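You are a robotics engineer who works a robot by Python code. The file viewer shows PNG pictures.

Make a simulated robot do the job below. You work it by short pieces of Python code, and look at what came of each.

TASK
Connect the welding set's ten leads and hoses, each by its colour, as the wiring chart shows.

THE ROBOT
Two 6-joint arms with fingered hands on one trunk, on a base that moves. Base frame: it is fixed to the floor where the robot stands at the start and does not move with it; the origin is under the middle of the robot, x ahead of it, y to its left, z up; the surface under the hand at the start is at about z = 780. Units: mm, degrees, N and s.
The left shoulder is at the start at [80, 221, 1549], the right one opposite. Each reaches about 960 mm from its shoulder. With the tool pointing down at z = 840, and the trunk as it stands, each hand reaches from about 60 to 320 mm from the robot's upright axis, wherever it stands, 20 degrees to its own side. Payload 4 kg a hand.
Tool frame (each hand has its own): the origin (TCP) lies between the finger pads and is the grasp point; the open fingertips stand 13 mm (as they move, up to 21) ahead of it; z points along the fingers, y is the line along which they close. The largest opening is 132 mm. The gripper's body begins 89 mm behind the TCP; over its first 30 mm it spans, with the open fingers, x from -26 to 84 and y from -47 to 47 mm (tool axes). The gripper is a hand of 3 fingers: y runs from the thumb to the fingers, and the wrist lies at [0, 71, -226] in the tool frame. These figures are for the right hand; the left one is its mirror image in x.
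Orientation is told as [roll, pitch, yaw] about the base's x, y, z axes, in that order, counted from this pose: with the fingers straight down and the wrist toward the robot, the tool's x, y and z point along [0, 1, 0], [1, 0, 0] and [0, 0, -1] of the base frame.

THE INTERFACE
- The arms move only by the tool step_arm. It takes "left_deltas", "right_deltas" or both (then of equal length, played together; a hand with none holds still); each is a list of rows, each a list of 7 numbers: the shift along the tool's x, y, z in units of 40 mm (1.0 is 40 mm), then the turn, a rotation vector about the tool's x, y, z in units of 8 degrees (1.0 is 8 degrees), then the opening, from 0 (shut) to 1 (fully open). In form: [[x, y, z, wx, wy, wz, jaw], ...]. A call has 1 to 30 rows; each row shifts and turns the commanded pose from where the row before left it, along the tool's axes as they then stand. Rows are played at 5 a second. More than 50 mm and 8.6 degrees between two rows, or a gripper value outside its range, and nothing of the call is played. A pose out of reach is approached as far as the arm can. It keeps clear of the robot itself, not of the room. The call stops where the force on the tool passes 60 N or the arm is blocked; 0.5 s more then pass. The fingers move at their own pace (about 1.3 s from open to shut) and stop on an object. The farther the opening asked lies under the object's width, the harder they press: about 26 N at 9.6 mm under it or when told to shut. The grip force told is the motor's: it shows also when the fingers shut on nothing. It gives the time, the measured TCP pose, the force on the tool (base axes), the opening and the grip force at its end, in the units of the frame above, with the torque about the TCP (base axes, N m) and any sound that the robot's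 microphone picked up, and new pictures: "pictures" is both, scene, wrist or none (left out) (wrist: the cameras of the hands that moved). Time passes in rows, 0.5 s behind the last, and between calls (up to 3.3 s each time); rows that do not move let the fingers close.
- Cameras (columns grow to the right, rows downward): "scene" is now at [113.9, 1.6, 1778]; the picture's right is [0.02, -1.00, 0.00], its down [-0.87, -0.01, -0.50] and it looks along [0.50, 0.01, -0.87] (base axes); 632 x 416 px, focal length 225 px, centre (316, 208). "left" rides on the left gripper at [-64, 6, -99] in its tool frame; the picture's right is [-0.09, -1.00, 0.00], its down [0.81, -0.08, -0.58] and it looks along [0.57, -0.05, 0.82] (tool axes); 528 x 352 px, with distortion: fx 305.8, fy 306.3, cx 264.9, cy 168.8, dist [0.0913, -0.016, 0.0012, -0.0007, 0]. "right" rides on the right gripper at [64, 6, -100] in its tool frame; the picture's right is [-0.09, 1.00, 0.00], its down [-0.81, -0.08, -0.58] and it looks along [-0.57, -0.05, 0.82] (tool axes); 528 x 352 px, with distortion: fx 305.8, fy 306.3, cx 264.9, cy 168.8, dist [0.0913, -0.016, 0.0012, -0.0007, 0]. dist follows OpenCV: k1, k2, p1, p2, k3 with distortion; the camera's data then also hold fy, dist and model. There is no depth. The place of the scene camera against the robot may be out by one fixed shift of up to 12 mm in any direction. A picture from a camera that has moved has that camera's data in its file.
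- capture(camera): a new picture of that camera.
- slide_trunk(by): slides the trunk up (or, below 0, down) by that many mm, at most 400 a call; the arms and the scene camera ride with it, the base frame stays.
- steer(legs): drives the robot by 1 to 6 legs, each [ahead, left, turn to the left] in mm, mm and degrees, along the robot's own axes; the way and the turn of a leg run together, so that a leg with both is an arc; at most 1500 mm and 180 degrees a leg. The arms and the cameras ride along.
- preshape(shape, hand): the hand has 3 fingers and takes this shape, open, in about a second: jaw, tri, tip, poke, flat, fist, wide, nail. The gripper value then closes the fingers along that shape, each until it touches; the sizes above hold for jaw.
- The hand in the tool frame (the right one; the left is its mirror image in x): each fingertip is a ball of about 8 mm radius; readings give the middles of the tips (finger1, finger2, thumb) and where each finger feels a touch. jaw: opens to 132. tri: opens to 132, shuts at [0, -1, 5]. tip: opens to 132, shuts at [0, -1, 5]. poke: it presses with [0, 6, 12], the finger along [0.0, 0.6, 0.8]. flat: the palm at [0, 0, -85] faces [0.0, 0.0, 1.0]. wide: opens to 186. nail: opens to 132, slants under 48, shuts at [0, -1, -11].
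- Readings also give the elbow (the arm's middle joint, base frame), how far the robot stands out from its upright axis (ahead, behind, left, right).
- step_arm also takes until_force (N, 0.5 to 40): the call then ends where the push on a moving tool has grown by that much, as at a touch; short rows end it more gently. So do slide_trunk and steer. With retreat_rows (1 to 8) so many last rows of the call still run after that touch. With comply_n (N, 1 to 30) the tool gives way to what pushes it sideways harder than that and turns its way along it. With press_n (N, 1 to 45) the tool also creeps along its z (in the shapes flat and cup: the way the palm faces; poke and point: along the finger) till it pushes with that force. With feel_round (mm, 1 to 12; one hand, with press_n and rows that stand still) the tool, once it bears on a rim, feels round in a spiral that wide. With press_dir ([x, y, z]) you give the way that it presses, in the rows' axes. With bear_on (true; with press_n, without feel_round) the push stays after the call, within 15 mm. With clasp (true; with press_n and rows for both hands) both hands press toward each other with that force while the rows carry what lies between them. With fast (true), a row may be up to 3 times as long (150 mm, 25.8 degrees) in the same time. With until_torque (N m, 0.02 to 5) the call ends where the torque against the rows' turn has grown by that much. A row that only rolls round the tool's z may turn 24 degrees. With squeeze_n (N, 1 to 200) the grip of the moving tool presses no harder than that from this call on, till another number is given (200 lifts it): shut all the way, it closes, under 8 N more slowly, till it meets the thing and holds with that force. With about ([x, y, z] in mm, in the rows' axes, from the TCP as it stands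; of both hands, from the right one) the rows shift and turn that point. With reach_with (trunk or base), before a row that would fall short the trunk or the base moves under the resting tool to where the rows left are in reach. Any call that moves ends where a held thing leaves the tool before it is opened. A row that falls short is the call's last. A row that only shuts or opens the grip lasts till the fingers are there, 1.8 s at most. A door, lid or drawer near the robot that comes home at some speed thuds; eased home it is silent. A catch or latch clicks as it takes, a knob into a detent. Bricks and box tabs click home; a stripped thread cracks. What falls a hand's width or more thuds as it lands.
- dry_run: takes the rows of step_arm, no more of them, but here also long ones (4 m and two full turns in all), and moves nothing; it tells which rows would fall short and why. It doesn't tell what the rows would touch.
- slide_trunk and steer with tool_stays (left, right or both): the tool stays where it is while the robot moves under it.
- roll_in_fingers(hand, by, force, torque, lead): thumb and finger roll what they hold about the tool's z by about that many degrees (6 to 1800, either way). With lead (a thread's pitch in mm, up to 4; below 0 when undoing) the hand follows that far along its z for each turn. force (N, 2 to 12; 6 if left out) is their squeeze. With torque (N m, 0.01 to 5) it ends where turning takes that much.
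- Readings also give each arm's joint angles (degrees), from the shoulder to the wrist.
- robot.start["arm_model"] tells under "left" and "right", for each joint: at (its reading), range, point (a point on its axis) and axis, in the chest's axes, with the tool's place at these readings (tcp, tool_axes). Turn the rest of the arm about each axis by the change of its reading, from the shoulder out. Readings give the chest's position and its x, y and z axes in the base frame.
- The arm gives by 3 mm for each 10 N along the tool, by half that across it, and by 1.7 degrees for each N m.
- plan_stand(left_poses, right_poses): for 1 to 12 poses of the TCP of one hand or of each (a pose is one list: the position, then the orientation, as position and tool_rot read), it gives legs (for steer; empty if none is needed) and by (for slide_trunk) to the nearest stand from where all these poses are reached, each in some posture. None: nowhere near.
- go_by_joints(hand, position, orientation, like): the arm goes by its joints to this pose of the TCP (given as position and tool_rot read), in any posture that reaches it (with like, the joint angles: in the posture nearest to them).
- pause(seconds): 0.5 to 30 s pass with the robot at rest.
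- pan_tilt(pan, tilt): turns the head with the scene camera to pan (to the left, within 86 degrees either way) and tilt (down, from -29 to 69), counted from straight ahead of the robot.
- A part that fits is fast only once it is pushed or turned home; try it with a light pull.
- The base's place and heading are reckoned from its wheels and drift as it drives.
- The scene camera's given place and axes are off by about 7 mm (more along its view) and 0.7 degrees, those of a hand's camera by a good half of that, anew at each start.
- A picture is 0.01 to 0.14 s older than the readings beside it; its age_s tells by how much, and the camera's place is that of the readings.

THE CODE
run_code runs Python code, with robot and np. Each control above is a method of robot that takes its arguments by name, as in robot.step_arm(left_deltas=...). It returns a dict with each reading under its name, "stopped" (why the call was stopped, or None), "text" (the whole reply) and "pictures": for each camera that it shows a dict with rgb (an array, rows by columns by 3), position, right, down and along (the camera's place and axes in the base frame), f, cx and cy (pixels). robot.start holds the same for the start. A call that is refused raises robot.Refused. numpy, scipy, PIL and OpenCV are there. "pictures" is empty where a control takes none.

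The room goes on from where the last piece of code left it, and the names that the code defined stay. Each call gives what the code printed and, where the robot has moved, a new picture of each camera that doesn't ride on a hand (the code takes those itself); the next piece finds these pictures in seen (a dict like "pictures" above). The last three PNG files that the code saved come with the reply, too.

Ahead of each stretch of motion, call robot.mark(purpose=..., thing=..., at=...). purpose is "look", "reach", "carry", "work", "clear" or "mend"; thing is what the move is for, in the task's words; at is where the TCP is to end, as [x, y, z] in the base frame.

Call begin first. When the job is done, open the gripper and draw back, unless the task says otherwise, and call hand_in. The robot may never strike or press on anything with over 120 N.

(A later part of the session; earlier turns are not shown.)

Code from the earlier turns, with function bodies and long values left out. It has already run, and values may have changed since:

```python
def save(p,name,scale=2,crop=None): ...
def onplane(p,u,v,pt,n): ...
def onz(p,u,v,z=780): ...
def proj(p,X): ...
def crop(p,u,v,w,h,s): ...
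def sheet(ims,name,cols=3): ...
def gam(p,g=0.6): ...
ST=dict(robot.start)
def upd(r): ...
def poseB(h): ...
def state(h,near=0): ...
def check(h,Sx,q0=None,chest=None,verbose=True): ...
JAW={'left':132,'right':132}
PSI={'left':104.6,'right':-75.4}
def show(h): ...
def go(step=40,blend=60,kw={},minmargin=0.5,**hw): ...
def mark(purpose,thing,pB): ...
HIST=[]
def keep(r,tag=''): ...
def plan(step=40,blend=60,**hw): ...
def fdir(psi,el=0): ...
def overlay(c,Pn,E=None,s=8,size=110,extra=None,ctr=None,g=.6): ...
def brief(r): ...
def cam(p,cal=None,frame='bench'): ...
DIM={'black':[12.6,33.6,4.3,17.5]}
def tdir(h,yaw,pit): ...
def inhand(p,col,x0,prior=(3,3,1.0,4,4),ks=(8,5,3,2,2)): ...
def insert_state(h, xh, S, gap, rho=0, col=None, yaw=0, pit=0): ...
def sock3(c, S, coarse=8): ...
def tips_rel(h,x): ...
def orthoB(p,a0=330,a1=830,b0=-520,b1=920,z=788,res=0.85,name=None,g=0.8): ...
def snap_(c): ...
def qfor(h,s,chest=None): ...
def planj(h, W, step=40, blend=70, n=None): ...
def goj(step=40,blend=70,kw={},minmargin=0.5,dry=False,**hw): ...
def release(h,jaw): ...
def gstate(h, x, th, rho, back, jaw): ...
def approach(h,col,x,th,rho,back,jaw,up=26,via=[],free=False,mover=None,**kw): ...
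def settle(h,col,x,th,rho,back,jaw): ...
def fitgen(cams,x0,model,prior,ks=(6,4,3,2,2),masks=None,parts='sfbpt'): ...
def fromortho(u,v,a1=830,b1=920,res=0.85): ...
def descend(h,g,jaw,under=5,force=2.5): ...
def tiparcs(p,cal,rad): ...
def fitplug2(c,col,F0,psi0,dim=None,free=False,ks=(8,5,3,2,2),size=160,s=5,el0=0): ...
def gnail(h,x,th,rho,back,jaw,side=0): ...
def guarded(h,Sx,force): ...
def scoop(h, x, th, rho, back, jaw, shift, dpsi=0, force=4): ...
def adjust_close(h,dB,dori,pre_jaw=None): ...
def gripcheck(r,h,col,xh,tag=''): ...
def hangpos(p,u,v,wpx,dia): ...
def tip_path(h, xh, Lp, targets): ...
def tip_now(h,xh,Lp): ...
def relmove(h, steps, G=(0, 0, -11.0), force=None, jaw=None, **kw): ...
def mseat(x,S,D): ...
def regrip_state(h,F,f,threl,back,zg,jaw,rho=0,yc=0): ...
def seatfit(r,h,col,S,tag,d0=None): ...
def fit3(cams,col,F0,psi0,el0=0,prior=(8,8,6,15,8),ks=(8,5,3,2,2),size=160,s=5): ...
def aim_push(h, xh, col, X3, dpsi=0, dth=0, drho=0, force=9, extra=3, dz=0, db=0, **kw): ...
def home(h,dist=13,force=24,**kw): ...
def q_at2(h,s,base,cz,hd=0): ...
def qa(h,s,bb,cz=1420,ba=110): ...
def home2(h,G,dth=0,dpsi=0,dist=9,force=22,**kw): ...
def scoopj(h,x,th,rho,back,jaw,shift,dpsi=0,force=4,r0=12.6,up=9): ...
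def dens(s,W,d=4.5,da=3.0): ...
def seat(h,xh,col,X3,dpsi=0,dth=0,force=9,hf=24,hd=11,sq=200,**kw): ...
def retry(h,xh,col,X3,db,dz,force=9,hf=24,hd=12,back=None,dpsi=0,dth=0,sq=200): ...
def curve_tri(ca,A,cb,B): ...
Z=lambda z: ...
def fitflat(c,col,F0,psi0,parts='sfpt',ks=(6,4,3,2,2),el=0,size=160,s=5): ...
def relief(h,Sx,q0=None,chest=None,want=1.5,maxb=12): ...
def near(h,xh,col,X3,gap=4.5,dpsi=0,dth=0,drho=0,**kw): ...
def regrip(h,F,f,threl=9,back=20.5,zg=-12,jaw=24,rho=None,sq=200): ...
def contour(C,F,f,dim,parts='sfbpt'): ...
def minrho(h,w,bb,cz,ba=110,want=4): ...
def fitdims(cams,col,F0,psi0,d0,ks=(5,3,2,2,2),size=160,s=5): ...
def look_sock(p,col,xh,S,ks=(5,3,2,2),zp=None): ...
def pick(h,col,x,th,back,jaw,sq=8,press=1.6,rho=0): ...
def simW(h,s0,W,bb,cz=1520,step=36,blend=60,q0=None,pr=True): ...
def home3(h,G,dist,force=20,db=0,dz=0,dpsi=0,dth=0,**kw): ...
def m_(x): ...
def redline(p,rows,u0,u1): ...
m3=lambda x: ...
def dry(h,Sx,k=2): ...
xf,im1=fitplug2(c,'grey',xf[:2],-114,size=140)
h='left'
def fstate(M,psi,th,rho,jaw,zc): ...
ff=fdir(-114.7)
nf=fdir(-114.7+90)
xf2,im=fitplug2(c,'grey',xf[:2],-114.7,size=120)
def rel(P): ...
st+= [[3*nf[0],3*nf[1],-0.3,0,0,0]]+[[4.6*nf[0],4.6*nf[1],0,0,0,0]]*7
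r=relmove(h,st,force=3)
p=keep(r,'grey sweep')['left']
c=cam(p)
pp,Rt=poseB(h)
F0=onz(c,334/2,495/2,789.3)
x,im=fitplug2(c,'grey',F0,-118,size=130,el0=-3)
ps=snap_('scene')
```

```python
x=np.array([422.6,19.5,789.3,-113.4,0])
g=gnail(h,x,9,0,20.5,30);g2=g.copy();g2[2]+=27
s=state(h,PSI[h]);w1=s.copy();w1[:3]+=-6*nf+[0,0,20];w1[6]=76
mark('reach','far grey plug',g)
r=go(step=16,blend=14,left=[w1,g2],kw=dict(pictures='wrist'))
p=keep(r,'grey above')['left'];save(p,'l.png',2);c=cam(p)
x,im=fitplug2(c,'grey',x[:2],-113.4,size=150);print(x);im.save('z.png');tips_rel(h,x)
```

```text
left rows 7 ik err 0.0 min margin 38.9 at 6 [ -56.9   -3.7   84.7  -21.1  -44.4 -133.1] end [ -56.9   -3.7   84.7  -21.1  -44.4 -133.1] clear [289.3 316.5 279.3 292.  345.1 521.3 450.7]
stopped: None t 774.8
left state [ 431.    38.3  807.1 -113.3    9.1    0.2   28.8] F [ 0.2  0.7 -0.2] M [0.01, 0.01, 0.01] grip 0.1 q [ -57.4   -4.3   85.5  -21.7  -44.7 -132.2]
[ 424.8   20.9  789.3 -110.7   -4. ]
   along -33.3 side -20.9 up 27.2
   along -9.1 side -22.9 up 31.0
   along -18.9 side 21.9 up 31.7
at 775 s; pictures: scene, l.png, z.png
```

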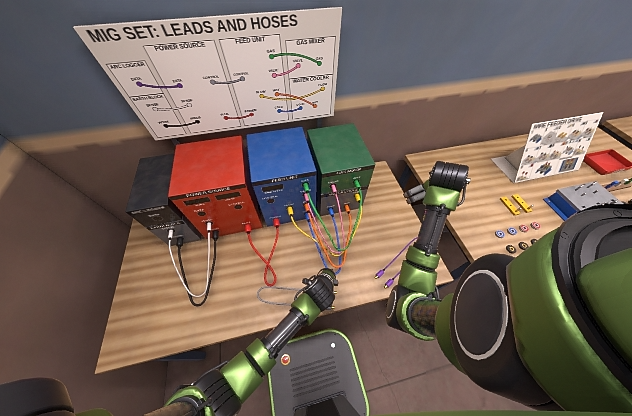

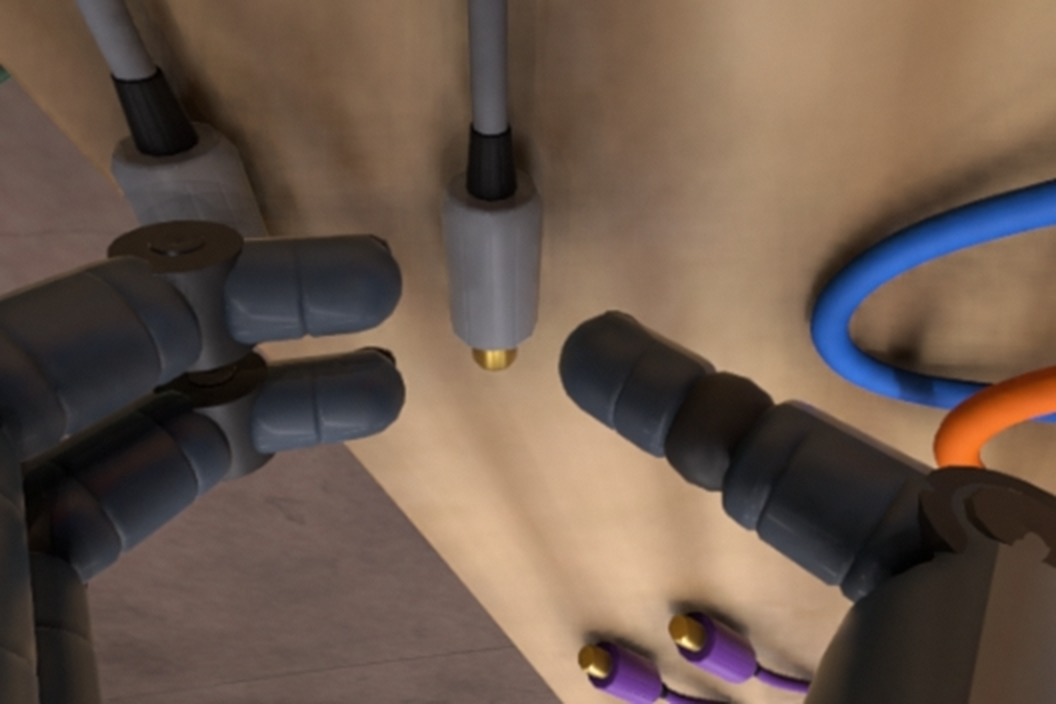

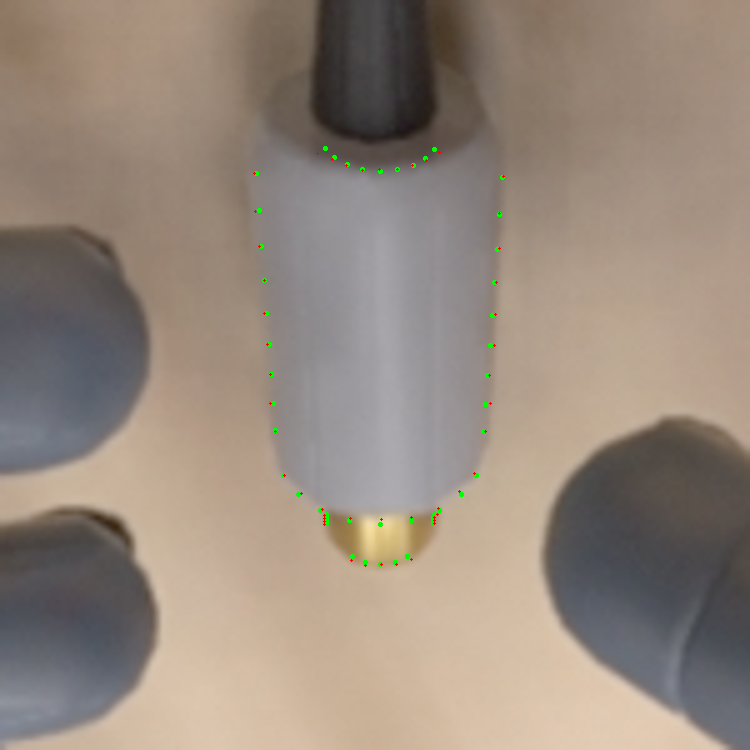

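```python
x4,im=fitflat(c,'grey',x[:2],x[3],size=150);print(x4)
def mg_(y): return np.r_[y[:2],779.8+y[3]],fdir(y[2]),[y[3],y[4],y[5],y[6],4.4]
y,sd,obs=fitgen([c],[x4[0],x4[1],x4[3],9.5,35.5,5.25,12.3],mg_,[5,5,5,.5,1.5,.3,1],(3,2,2,2));print(y,sd)
overlay(c,contour(c['position'],*mg_(y))[0],obs[0][0],s=5,size=150).save('z.png')
```

```text
[ 424.9   21.2  789.3 -110.5]
[ 425.2   21.8 -109.8    9.9   34.1    5.4   12.4] [0.1 0.2 0.2 0.1 0.2 0.1 0.3]
at 775 s; pictures: z.png
```

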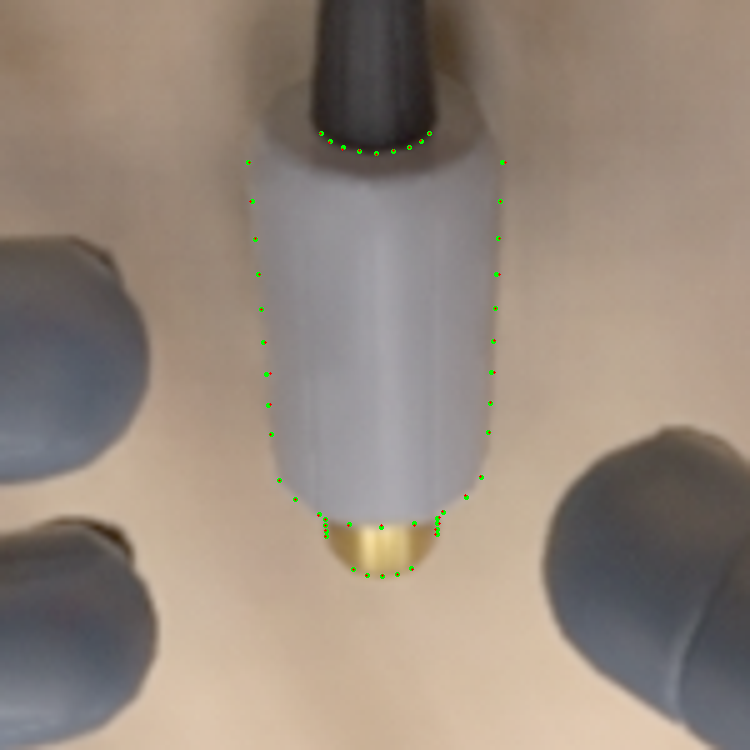

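```python
DIM['grey']=[9.7,34.3,5.35,12.3];DIM['purple']=[9.7,34.3,5.35,12.3]
def pick2(h,col,x,th,back,jaw,sq=11,press=1.6,rho=0):
    r=descend(h,gnail(h,np.array(x[:4],float),th,rho,back,jaw),jaw,force=3)
    c=cam(keep(r,'at '+col)[h]);x2,im2=fitflat(c,col,x[:2],x[3],size=150);print(x2);tips_rel(h,x2)
    p,Rt=poseB(h);T=np.array([p+Rt@np.array(t) for t in ST[h+'_fingertips']]);print('tip heights',T[:,2])
    if T[:,2].min()>790.6 or T[2,2]>795.5 or abs(x2[3]-x[3])>8:
        sheet([im2],'z.png',1);save(HIST[-1],h[0]+'.png',2);return None
    gc=(T[0]+T[1])/4+T[2]/2;d=(x2[:3]-back*fdir(x2[3])-gc)*[1,1,0];d=d*min(1,4/np.linalg.norm(d))
    r=relmove(h,[[d[0],d[1],-press,0,0,0,jaw-3]]+[[0,0,0,0,0,0,0]]*3,G=(0,0,-11),squeeze_n=sq);PSI[h]=state(h,PSI[h])[3]
    sg=1 if h=='left' else -1
    p=keep(r,col+' closed')[h];xh,sd,im=inhand(p,col,[sg*back,0,-11.5,0,th],prior=(4,4,2,5,4),ks=(4,3,2,2))
    print('inhand',xh,ST[h+'_fingertips']);sheet([im2,im],'z2.png',2);return xh
cs=cam(ps);SP=onplane(cs,187+411/8,145+495/8,[790,0,0],[1,0,0]);SF=onplane(cs,187+672/8,145+448/8,[788,0,0],[1,0,0]);print(SP,SF)
x=np.array([425.1,21.5,789.5,-110.2])
xh=pick2(h,'grey',x,9,20.5,30,sq=11,press=1.2)
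```

```text
[790.  325.2 991.9] [788.  195.4 991.4]
left rows 11 ik err 0.0 min margin 40.7 at 0 [ -56.8   -3.7   83.8  -22.2  -43.8 -131.3] end [ -57.2   -2.2   77.4  -26.3  -40.6 -125. ] clear [316.9 337.  309.2 338.3 356.  517.3 454.8]
stopped: stopped in row 11 (left hand): the force on the tool changed by as much as was asked; the commanded pose now lies on the row's line, as far along as the tool got t 777.4
   stopped in row 11 (left hand): the force on the tool changed by as much as was asked; the commanded pose now lies on the row's line, as far along as the tool got
left state [ 432.1   39.4  781.2 -110.5    9.    -0.2   29.8] F [0.9 0.6 1.2] M [-0.02, -0.01, -0.04] grip 0.1 q [ -57.8   -2.8   79.3  -26.1  -41.7 -125.3]
   touch [[-15.8, 18.6, -3.4], None, [-5.4, -23.2, -0.7]]
[ 424.3   20.5  789.5 -110.1]
   along -34.0 side -22.2 up 1.6
   along -10.5 side -21.8 up 4.7
   along -23.2 side 25.1 up 3.3
tip heights [791.1 794.2 792.8]
at 777 s; pictures: scene, z.png, l.png
```

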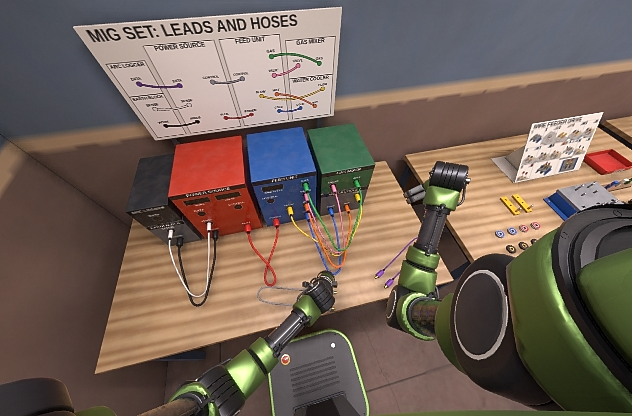

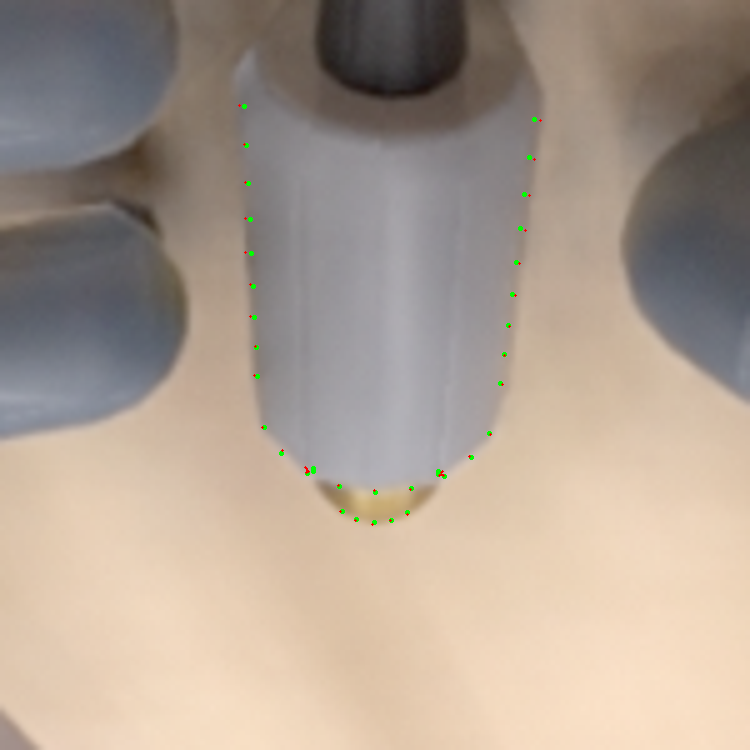

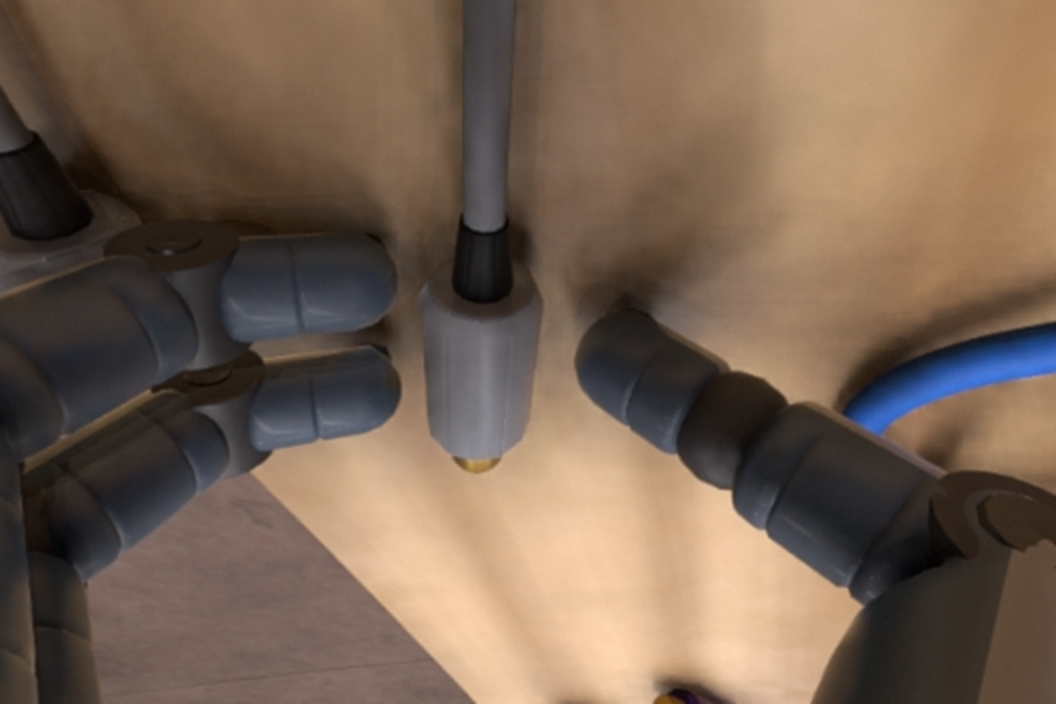

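```python
def closeon(h,col,d,press,jaw,sq,back=20.5,th=9):
    r=relmove(h,[[d[0],d[1],-press,0,0,0,jaw-3]]+[[0,0,0,0,0,0,0]]*3,G=(0,0,-11),squeeze_n=sq);PSI[h]=state(h,PSI[h])[3]
    sg=1 if h=='left' else -1
    p=keep(r,col+' closed')[h];xh,sd,im=inhand(p,col,[sg*back,0,-12,0,th],prior=(4,4,2,5,4),ks=(4,3,2,2))
    print('inhand',xh,ST[h+'_fingertips']);im.save('z2.png');return xh
d=0.8*fdir(-110)-1.3*fdir(-20)
xh=closeon(h,'grey',d,1.2,30,11)
```

```text
stopped: stopped in row 4 (left hand): the held thing left the tool; the commanded pose is now the measured one t 778.5
   stopped in row 4 (left hand): the held thing left the tool; the commanded pose is now the measured one
left state [ 431.1   38.8  778.5 -110.5    9.1   -0.1   21.1] F [-0.7  0.4  0.5] M [0.01, -0.02, 0.01] grip 8.2 q [ -58.    -2.8   79.   -26.3  -41.6 -124.9]
   touch [[-10.8, 11.0, -13.2], [11.3, 10.5, -11.1], [0.7, -8.6, -12.0]] tips [[-11.6, 16.7, -11.7], [11.9, 16.9, -12.1], [0.3, -16.9, -14.3]] front 627.6
inhand [20.9 -0.4 -8.2 -1.2 12.6] [[-11.6, 16.7, -11.7], [11.9, 16.9, -12.1], [0.3, -16.9, -14.3]]
at 778 s; pictures: scene, z2.png
```

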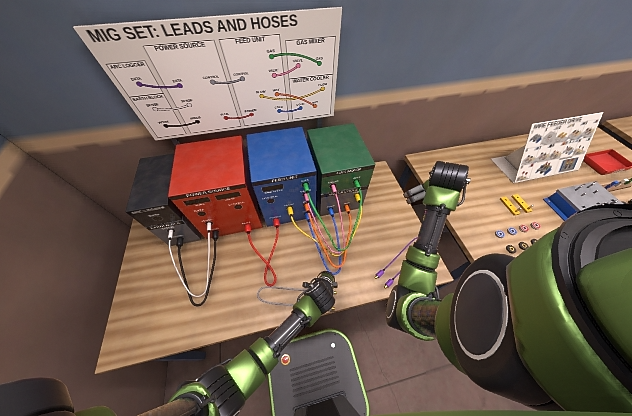

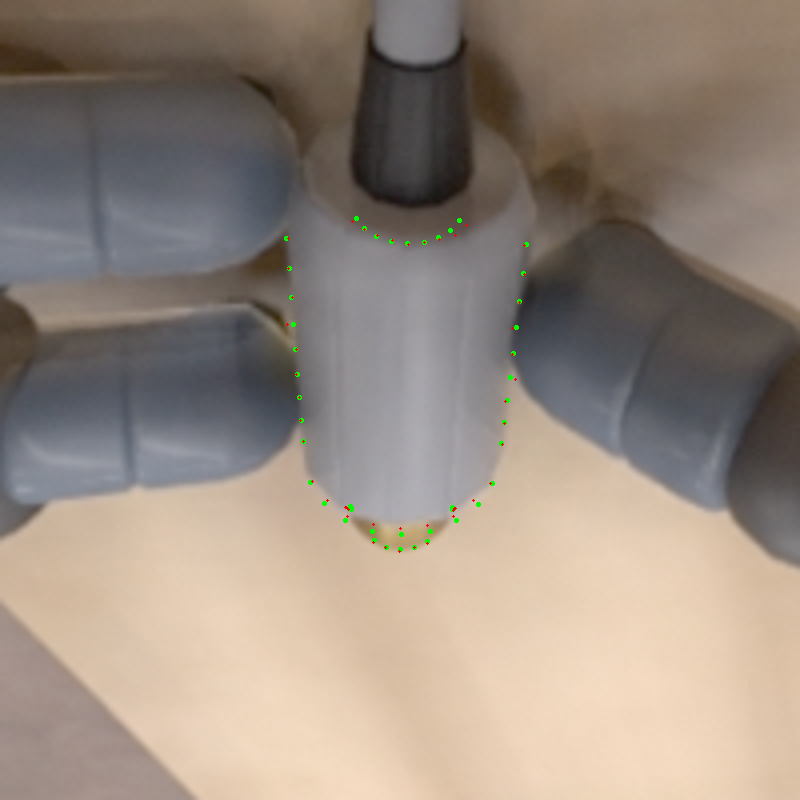

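```python
p=snap_('left');print(ST['left_gripper_width'],ST['left_finger_force'])
xh,sd,im=inhand(p,'grey',[20,-0.4,-9.5,-1.2,7.5],prior=(4,4,3,5,4),ks=(3,2,2));print(xh);im.save('z2.png')
SP=np.array([790.,322,984]);SF=np.array([788.,192,984])
old=[q for q in HIST if q.get('tag')=='green pre' and q.get('hand')=='right'][-1];cc=cam(old)
X0=onplane(cc,500,139,[787,0,0],[1,0,0]);print('fCONTROL from the earlier hand picture',X0)
gi=insert_state(h,xh,SP,12.3+16,0,pit=0.5);print(gi)
WG=[[441,40,808,-106,11,0,0],[520,52,882,-85,17,0,0],[632,122,950,-55,18,0,0],[700,240,974,-22,13,0,0],[722,305,974,-4,10,0,0],gi]
pl_=plan(32,50,left=WG);check(h,pl_[h][0]);dry(h,pl_[h][0])
```

```text
21.1 8.2
[19.2 -0.4 -9.2 -1.3  8.9]
fCONTROL from the earlier hand picture [787.  188.7 987.1]
[744.3 322.  971.8  -1.3   9.4   0.    0. ]
left rows 22 ik err 0.0 min margin 15.7 at 20 [-15.3  23.4  77.2 -41.5 -99.3 -80.9] end [-14.6  24.5  75.4 -41.4 -99.  -80.5] clear [ 30.3  35.6 101.1  25.7  61.5 350.2 214.1]
every row is in reach
at 778 s; pictures: scene, z2.png
```

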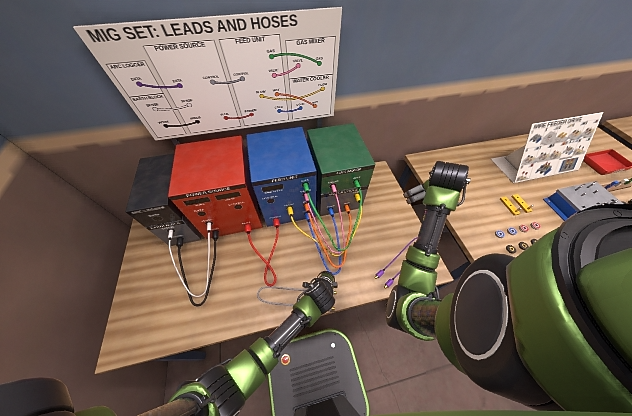

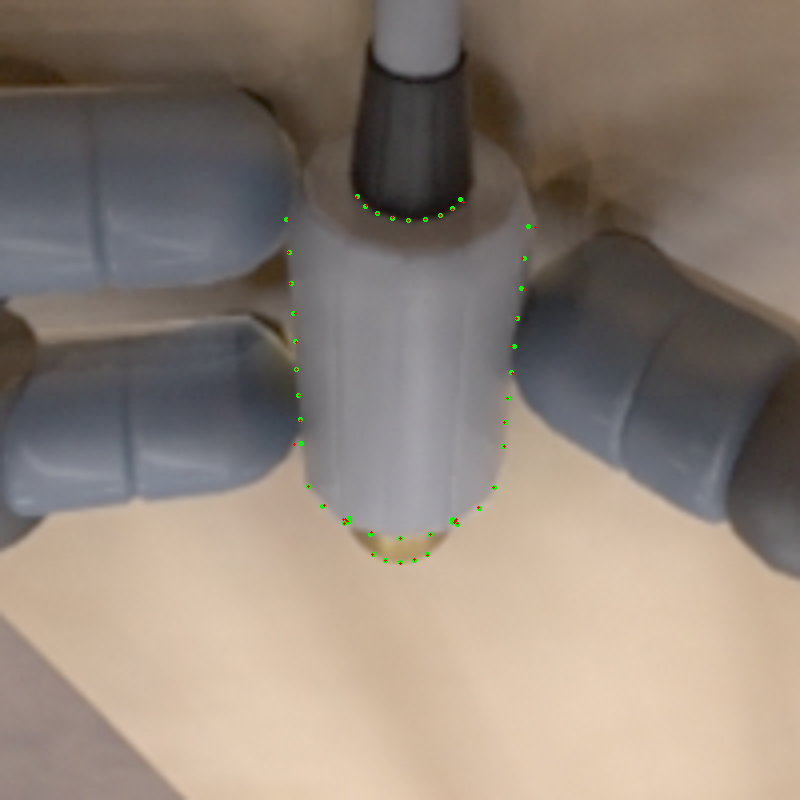

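```python
SP=np.array([790.,319,987.3]);SF=np.array([787.,188.7,987.1])
gi=insert_state(h,xh,SP,12.3+16,0,pit=0.5);WG[-1]=gi;WG[-2]=[722,302,977,-4,10,0,0]
pl_=plan(32,50,left=WG);Sx,rows=pl_[h];rows=[[0,0,0,0,0,0,0]]+list(rows)
mark('carry','grey control lead plug to the power source CONTROL socket',gi)
r=upd(robot.step_arm(left_deltas=rows,squeeze_n=11,pictures='both'));JAW[h]=0;PSI[h]=state(h,0)[3];brief(r);show(h)
V=keep(r,'grey pre');save(V['left'],'l.png',2);orthoB(V['scene'],name='o.png',a0=330,a1=830,b0=-60,b1=560,res=0.6)
xh,X3,tip,f=look_sock(V['left'],'grey',xh,SP,ks=(3,2,2))
```

```text
stopped: None t 783.7
left state [742.6 318.7 976.3  -1.3   9.2   0.3  16.7] F [ 0.1 -0.1 -0.7] M [0.01, -0.05, 0.04] grip 7.5 q [ -15.4   23.6   78.   -41.8 -100.7  -81.1]
inhand [18.6 -0.4 -9.3 -1.1  6.6] | socket [790.  319.1 989.7] by size [791.1 319.1 989.1] good 0.17 | tip [771.7 318.3 988.7] dir [-0.2  2.6] | miss [18.3  0.9  1.1] [19.4  0.8  0.4]
at 784 s; pictures: scene, l.png, o.png, z.png
```

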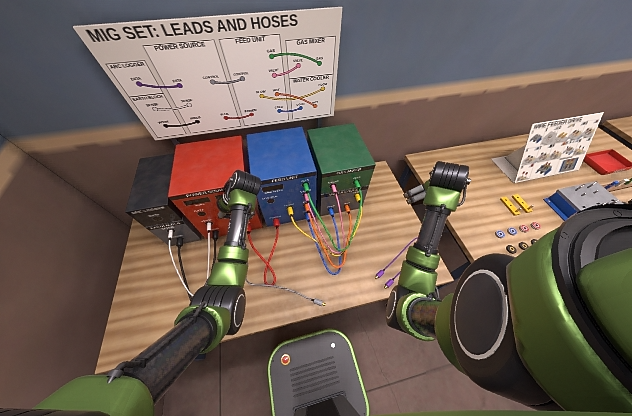

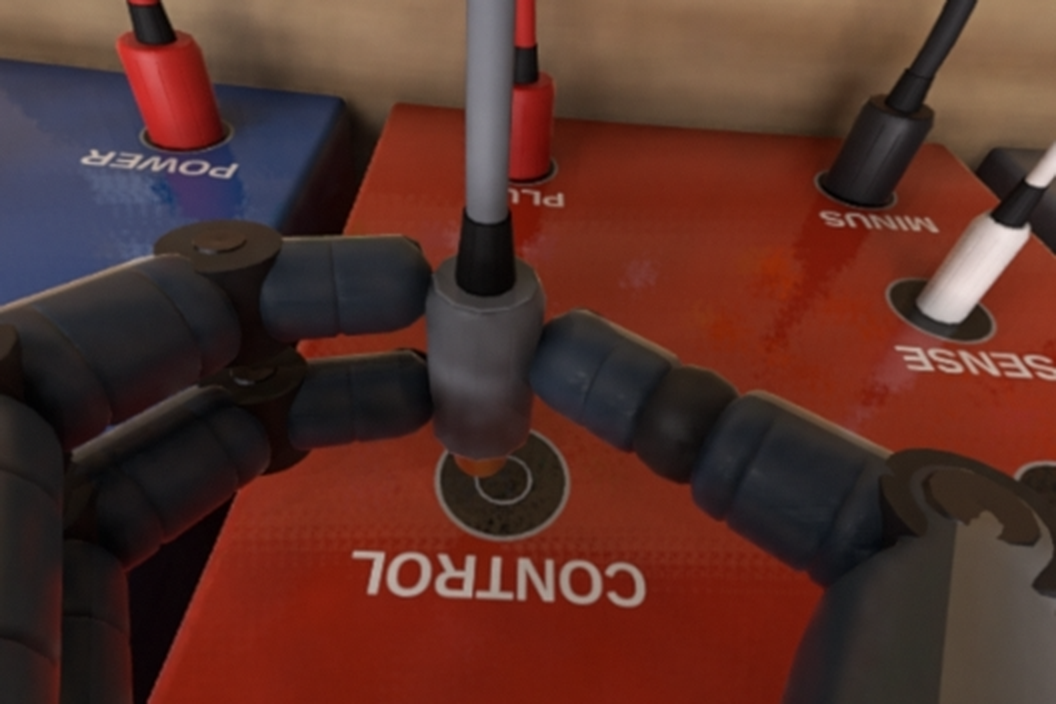

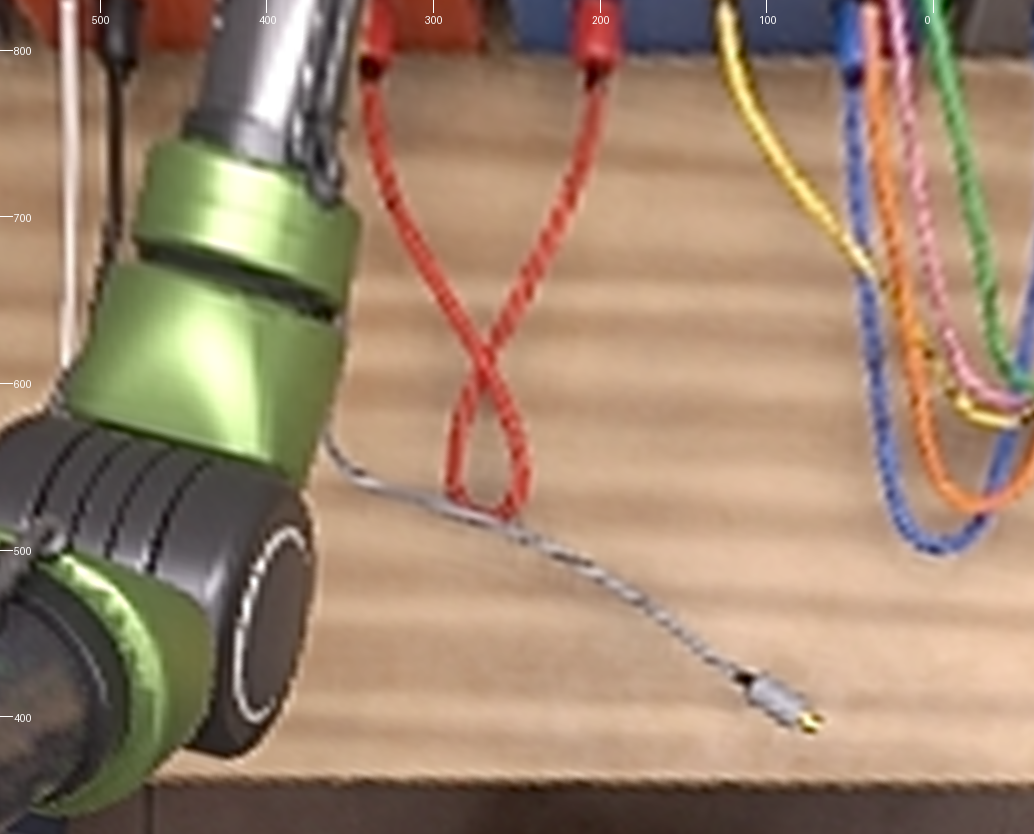

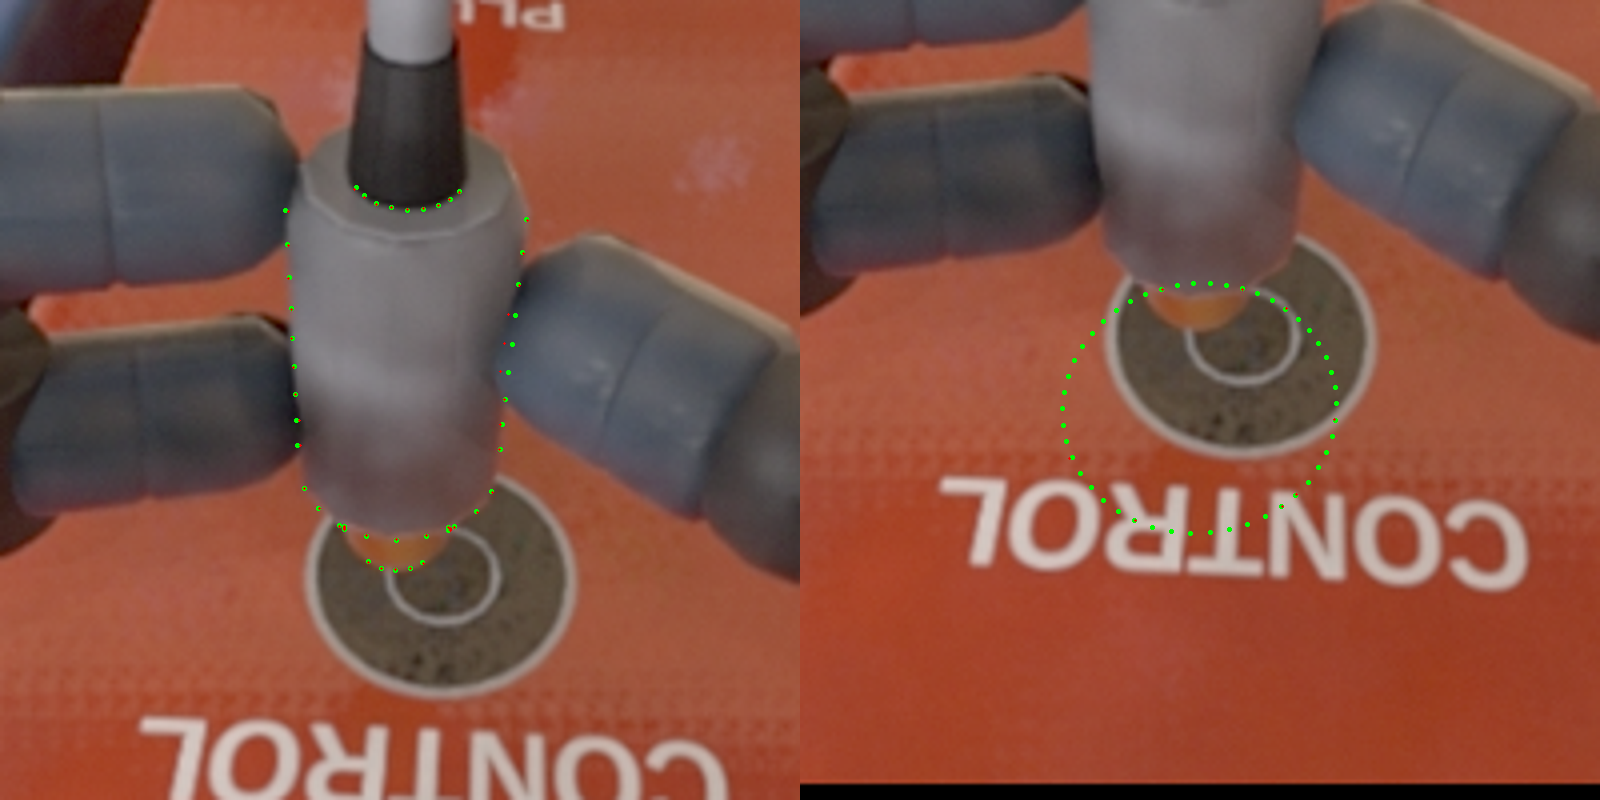

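```python
c=cam(V['left']);X0=onplane(c,251.5,240.5,[790,0,0],[1,0,0]);print(X0)
xh,X3,tip,f=look_sock(V['left'],'grey',xh,X0,ks=(3,2,2))
mark('work','grey plug into the power source CONTROL socket',X3-[20,0,12])
```

```text
[790.  323.6 982. ]
inhand [18.5 -0.4 -9.4 -1.1  6.7] | socket [790.  323.4 980.7] by size [790.9 323.4 980.1] good 0.77 | tip [771.6 318.3 988.7] dir [-0.2  2.5] | miss [18.4  5.1 -8. ] [19.4  5.1 -8.6]
at 784 s; pictures: z.png
```

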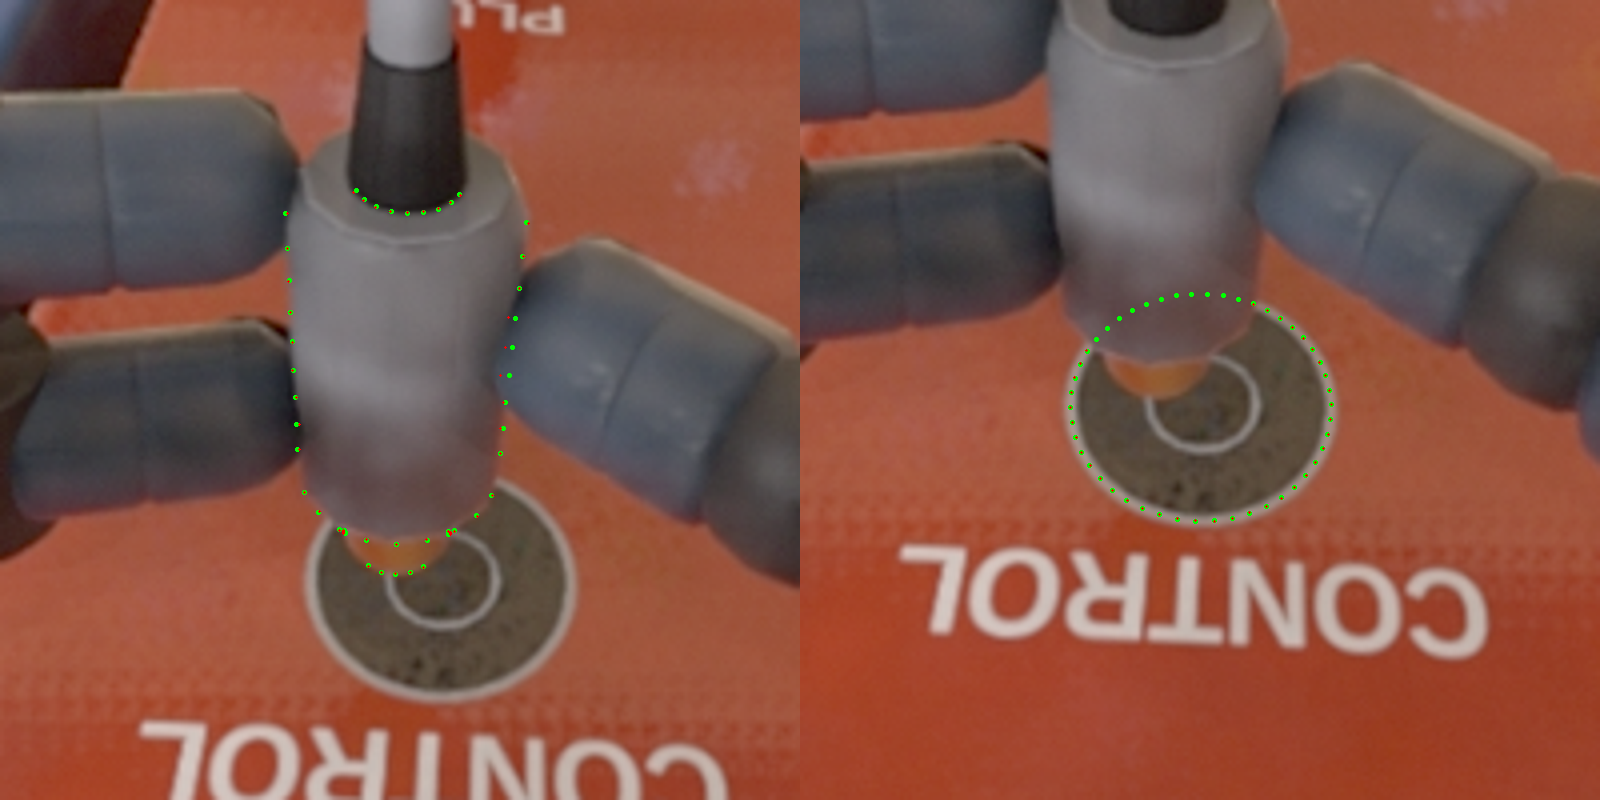

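```python
def near2(h,xh,col,X3,gap=4.5,dpsi=0,dth=0,**kw):
    Lp=DIM[col][3];G=np.array(xh[:3])+tdir(h,xh[3],xh[4])*Lp
    p,Rt=poseB(h);m=np.array(X3)-[gap,0,0]-(p+Rt@G);n=max(1,int(np.ceil(np.linalg.norm(m)/8)))
    r=relmove(h,[list(m/n)+[dpsi/n,dth/n,0]]*n,G,**kw);PSI[h]=state(h,PSI[h])[3]
    V=keep(r,col+' near');o=look_sock(V[h],col,xh,X3,ks=(3,2,2))
    c=cam(V[h]);uv=proj(c,np.array([o[1]]))[0];crop(gam(c,.5),uv[0],uv[1]-6,60,60,16).save('c.png');return o
xh,X3,tip,f=near2(h,xh,'grey',[790.5,323.4,980.4],gap=4,dth=-2.2,dpsi=0.2)
```

```text
stopped: None t 784.9
left state [757.1 324.1 967.1  -1.3   7.3   0.1  16.2] F [-0.8  0.1 -0.7] M [0.01, -0.05, -0.02] grip 7.5 q [-14.3  27.   71.7 -41.2 -99.2 -81.1]
   touch [[-11.1, 11.3, -11.2], [10.6, 10.1, -9.8], [-0.4, -9.0, -11.2]] tips [[-11.6, 17.3, -11.4], [12.0, 15.7, -10.6], [0.2, -15.8, -13.4]] front 777.6
inhand [19.1 -0.5 -8.8 -1.6  6.1] | socket [790.5 323.5 979.7] by size [790.8 323.5 979.5] good 0.77 | tip [787.2 323.6 979.1] dir [0.3 1.2] | miss [ 3.3 -0.1  0.6] [ 3.6 -0.1  0.4]
at 785 s; pictures: scene, z.png, c.png
```

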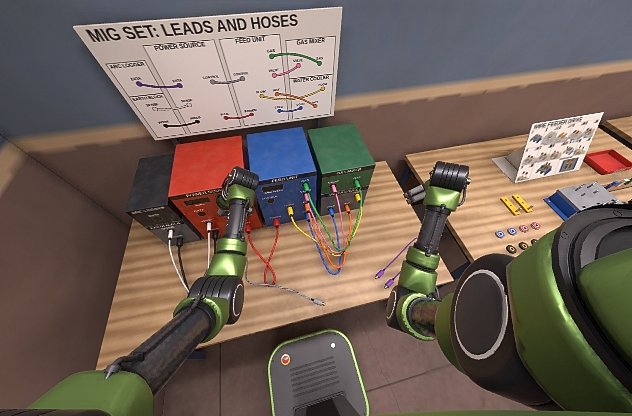

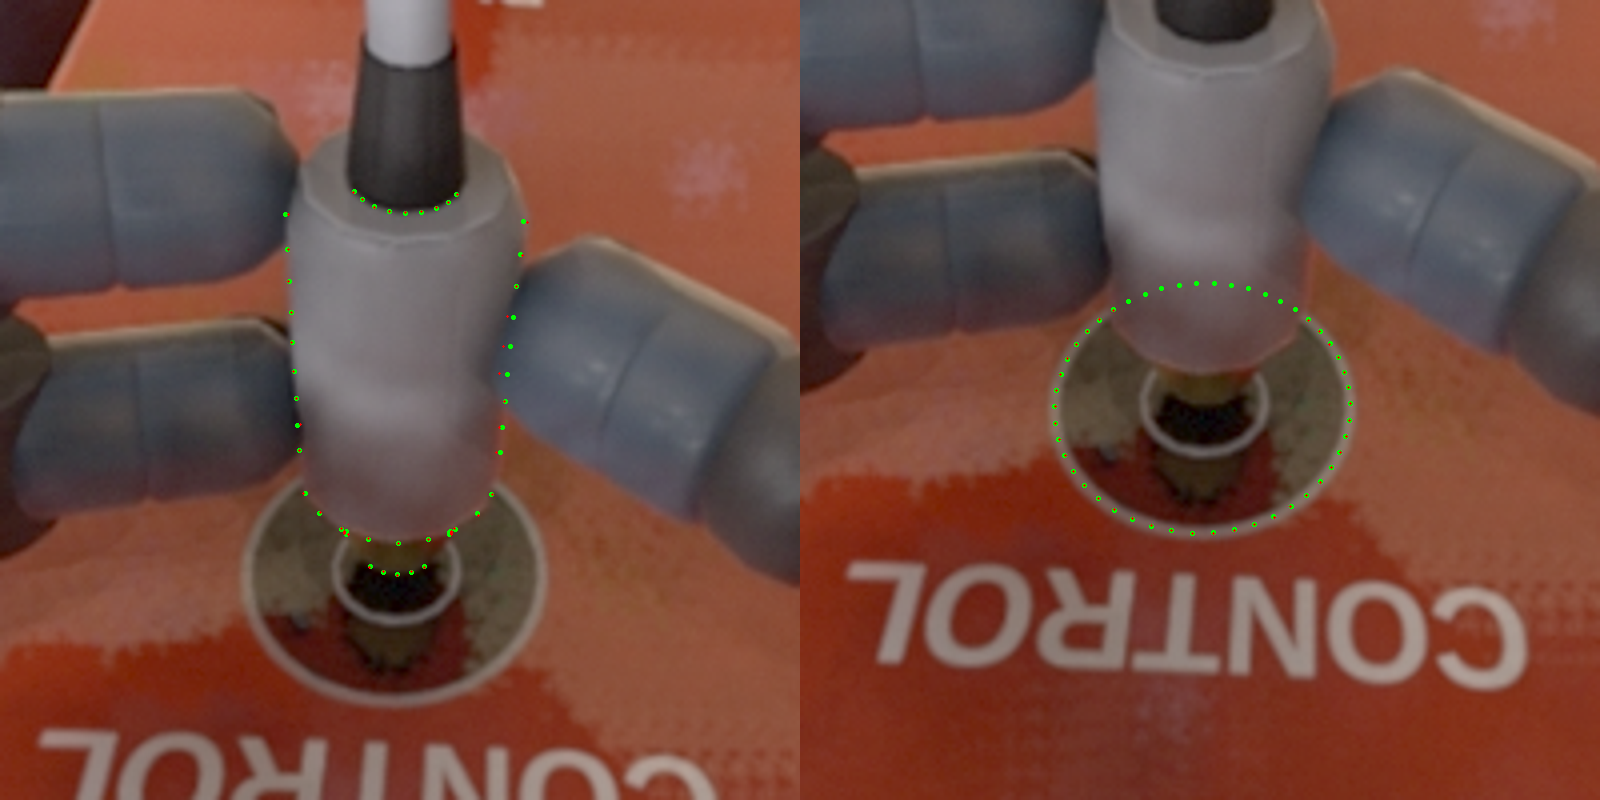

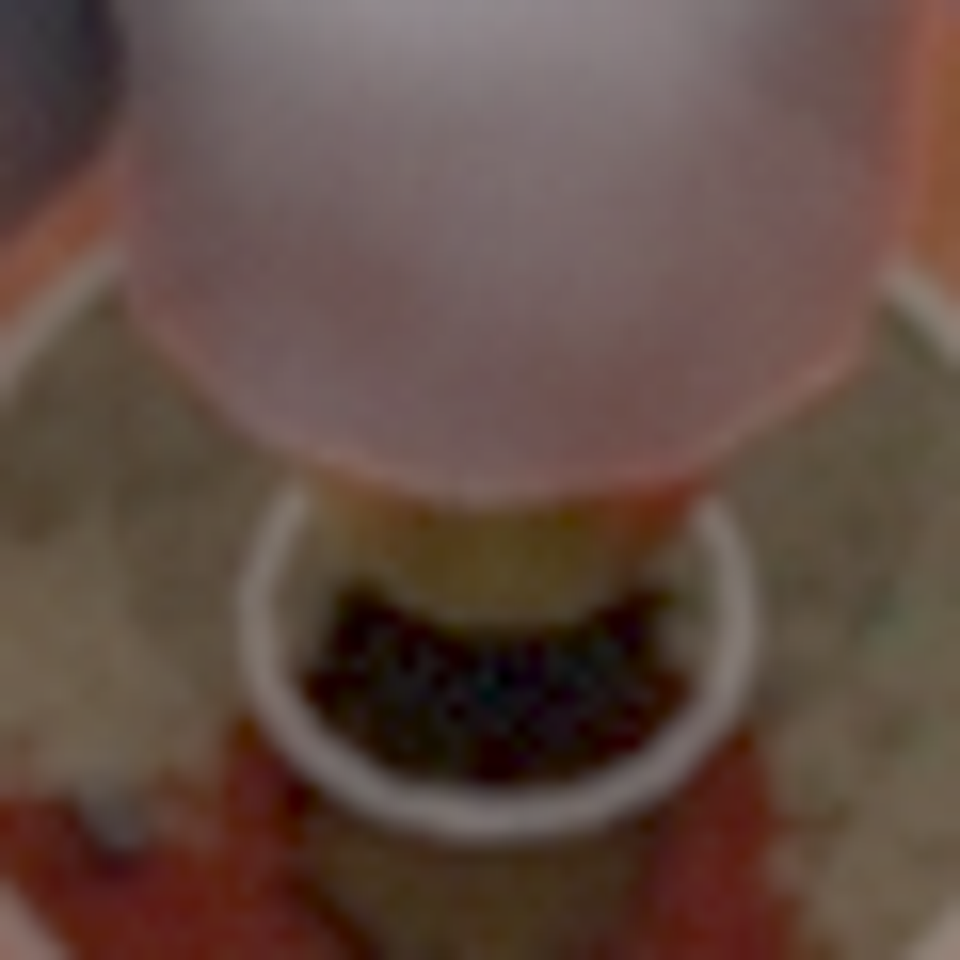

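```python
D=DIM['grey']
def seat(p,X3,col,d0,pit0=1,ks=(3,2,2),name='c.png'):
    c=cam(p);Dd=DIM[col];X3b,gd,X,rr,ob=sock3(c,X3)
    xs,sd,obs=fitgen([c],[d0,0,pit0,0,0],lambda x:mseat(x,X3b,Dd),[5,4,4,.3,.3],ks,parts='sfb');print('socket',X3b,round(gd,2),'depth,yaw,pitch',xs)
    overlay(c,contour(c['position'],*mseat(xs,X3b,Dd),'sfb')[0],obs[0][0],s=5,size=170).save(name);return xs,X3b
G=np.array(xh[:3])+tdir(h,xh[3],xh[4])*12.3
r=relmove(h,[[1.2,-0.1,0.6,0,-0.5,0]]+[[1.6,0,0,0,0,0]]*9,G,6)
p=keep(r,'grey push')[h]
x,sd,im=inhand(p,'grey',xh,ks=(3,2,2));print(x)
pp,Rt=poseB(h);d0=(pp+Rt@x[:3])[0]+12.3-X3[0];print('depth by hand',d0)
xs,X3b=seat(p,X3,'grey',d0)
```

```text
stopped: stopped in row 9 (left hand): the force on the tool changed by as much as was asked; the commanded pose now lies on the row's line, as far along as the tool got t 787.2
   stopped in row 9 (left hand): the force on the tool changed by as much as was asked; the commanded pose now lies on the row's line, as far along as the tool got
left state [767.2 322.6 969.2  -1.2   6.7   0.3  16.9] F [-0.4  0.6 -0.7] M [-0.04, -0.02, 0.03] grip 10.5 q [-14.1  29.1  68.5 -41.2 -98.7 -80.8]
   touch [[-12.1, 10.2, -10.9], [11.1, 8.7, -9.2], [0.3, -9.8, -10.7]] tips [[-12.0, 16.1, -10.8], [12.2, 15.0, -11.0], [0.2, -15.8, -13.4]] front 789.7
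[ 16.9  -1.5 -10.4  -2.6   7.9]
depth by hand 4.280600686202433
socket [790.6 323.4 979.9] 0.56 depth,yaw,pitch [6.7 0.8 1.6 0.  0.3]
at 787 s; pictures: scene, c.png
```

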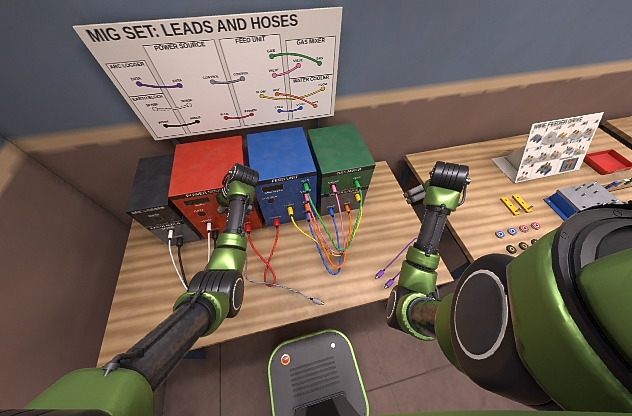

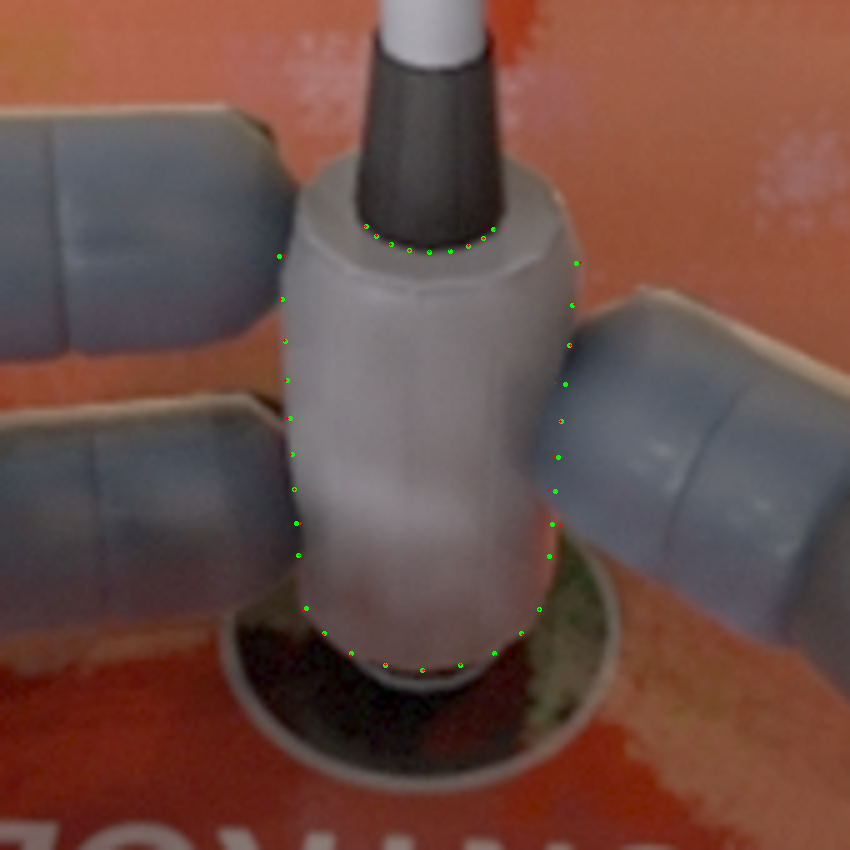

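```python
G=np.array([18.5,-1,-9.3])
r,ok=home3(h,G,6+7.5,force=21,dz=0.4,db=0.3,squeeze_n=200)
p=keep(r,'grey home')[h]
xs,X3b=seat(p,X3b,'grey',11.5)
x,sd,im=inhand(p,'grey',x,ks=(3,2,2));print(x)
```

```text
stopped: None t 789.4
   heard: snap
left state [773.2 323.3 969.1  -1.3   6.5   0.4  16. ] F [-15.1   1.3   0.4] M [-0.01, -0.23, -0.05] grip 25.6 q [-13.9  30.9  65.2 -41.  -97.8 -80.3]
   touch [[-11.8, 11.2, -10.8], [11.1, 9.7, -11.2], [-0.1, -8.6, -12.2]] tips [[-12.0, 16.1, -10.8], [12.2, 15.1, -12.0], [0.1, -13.4, -13.7]] front 797.6
   snapped True
socket [790.7 323.9 980.4] 0.46 depth,yaw,pitch [12.5  0.8  2.  -0.1  0.2]
[ 17.   -0.9 -10.8  -1.9   6. ]
at 789 s; pictures: scene, c.png
```

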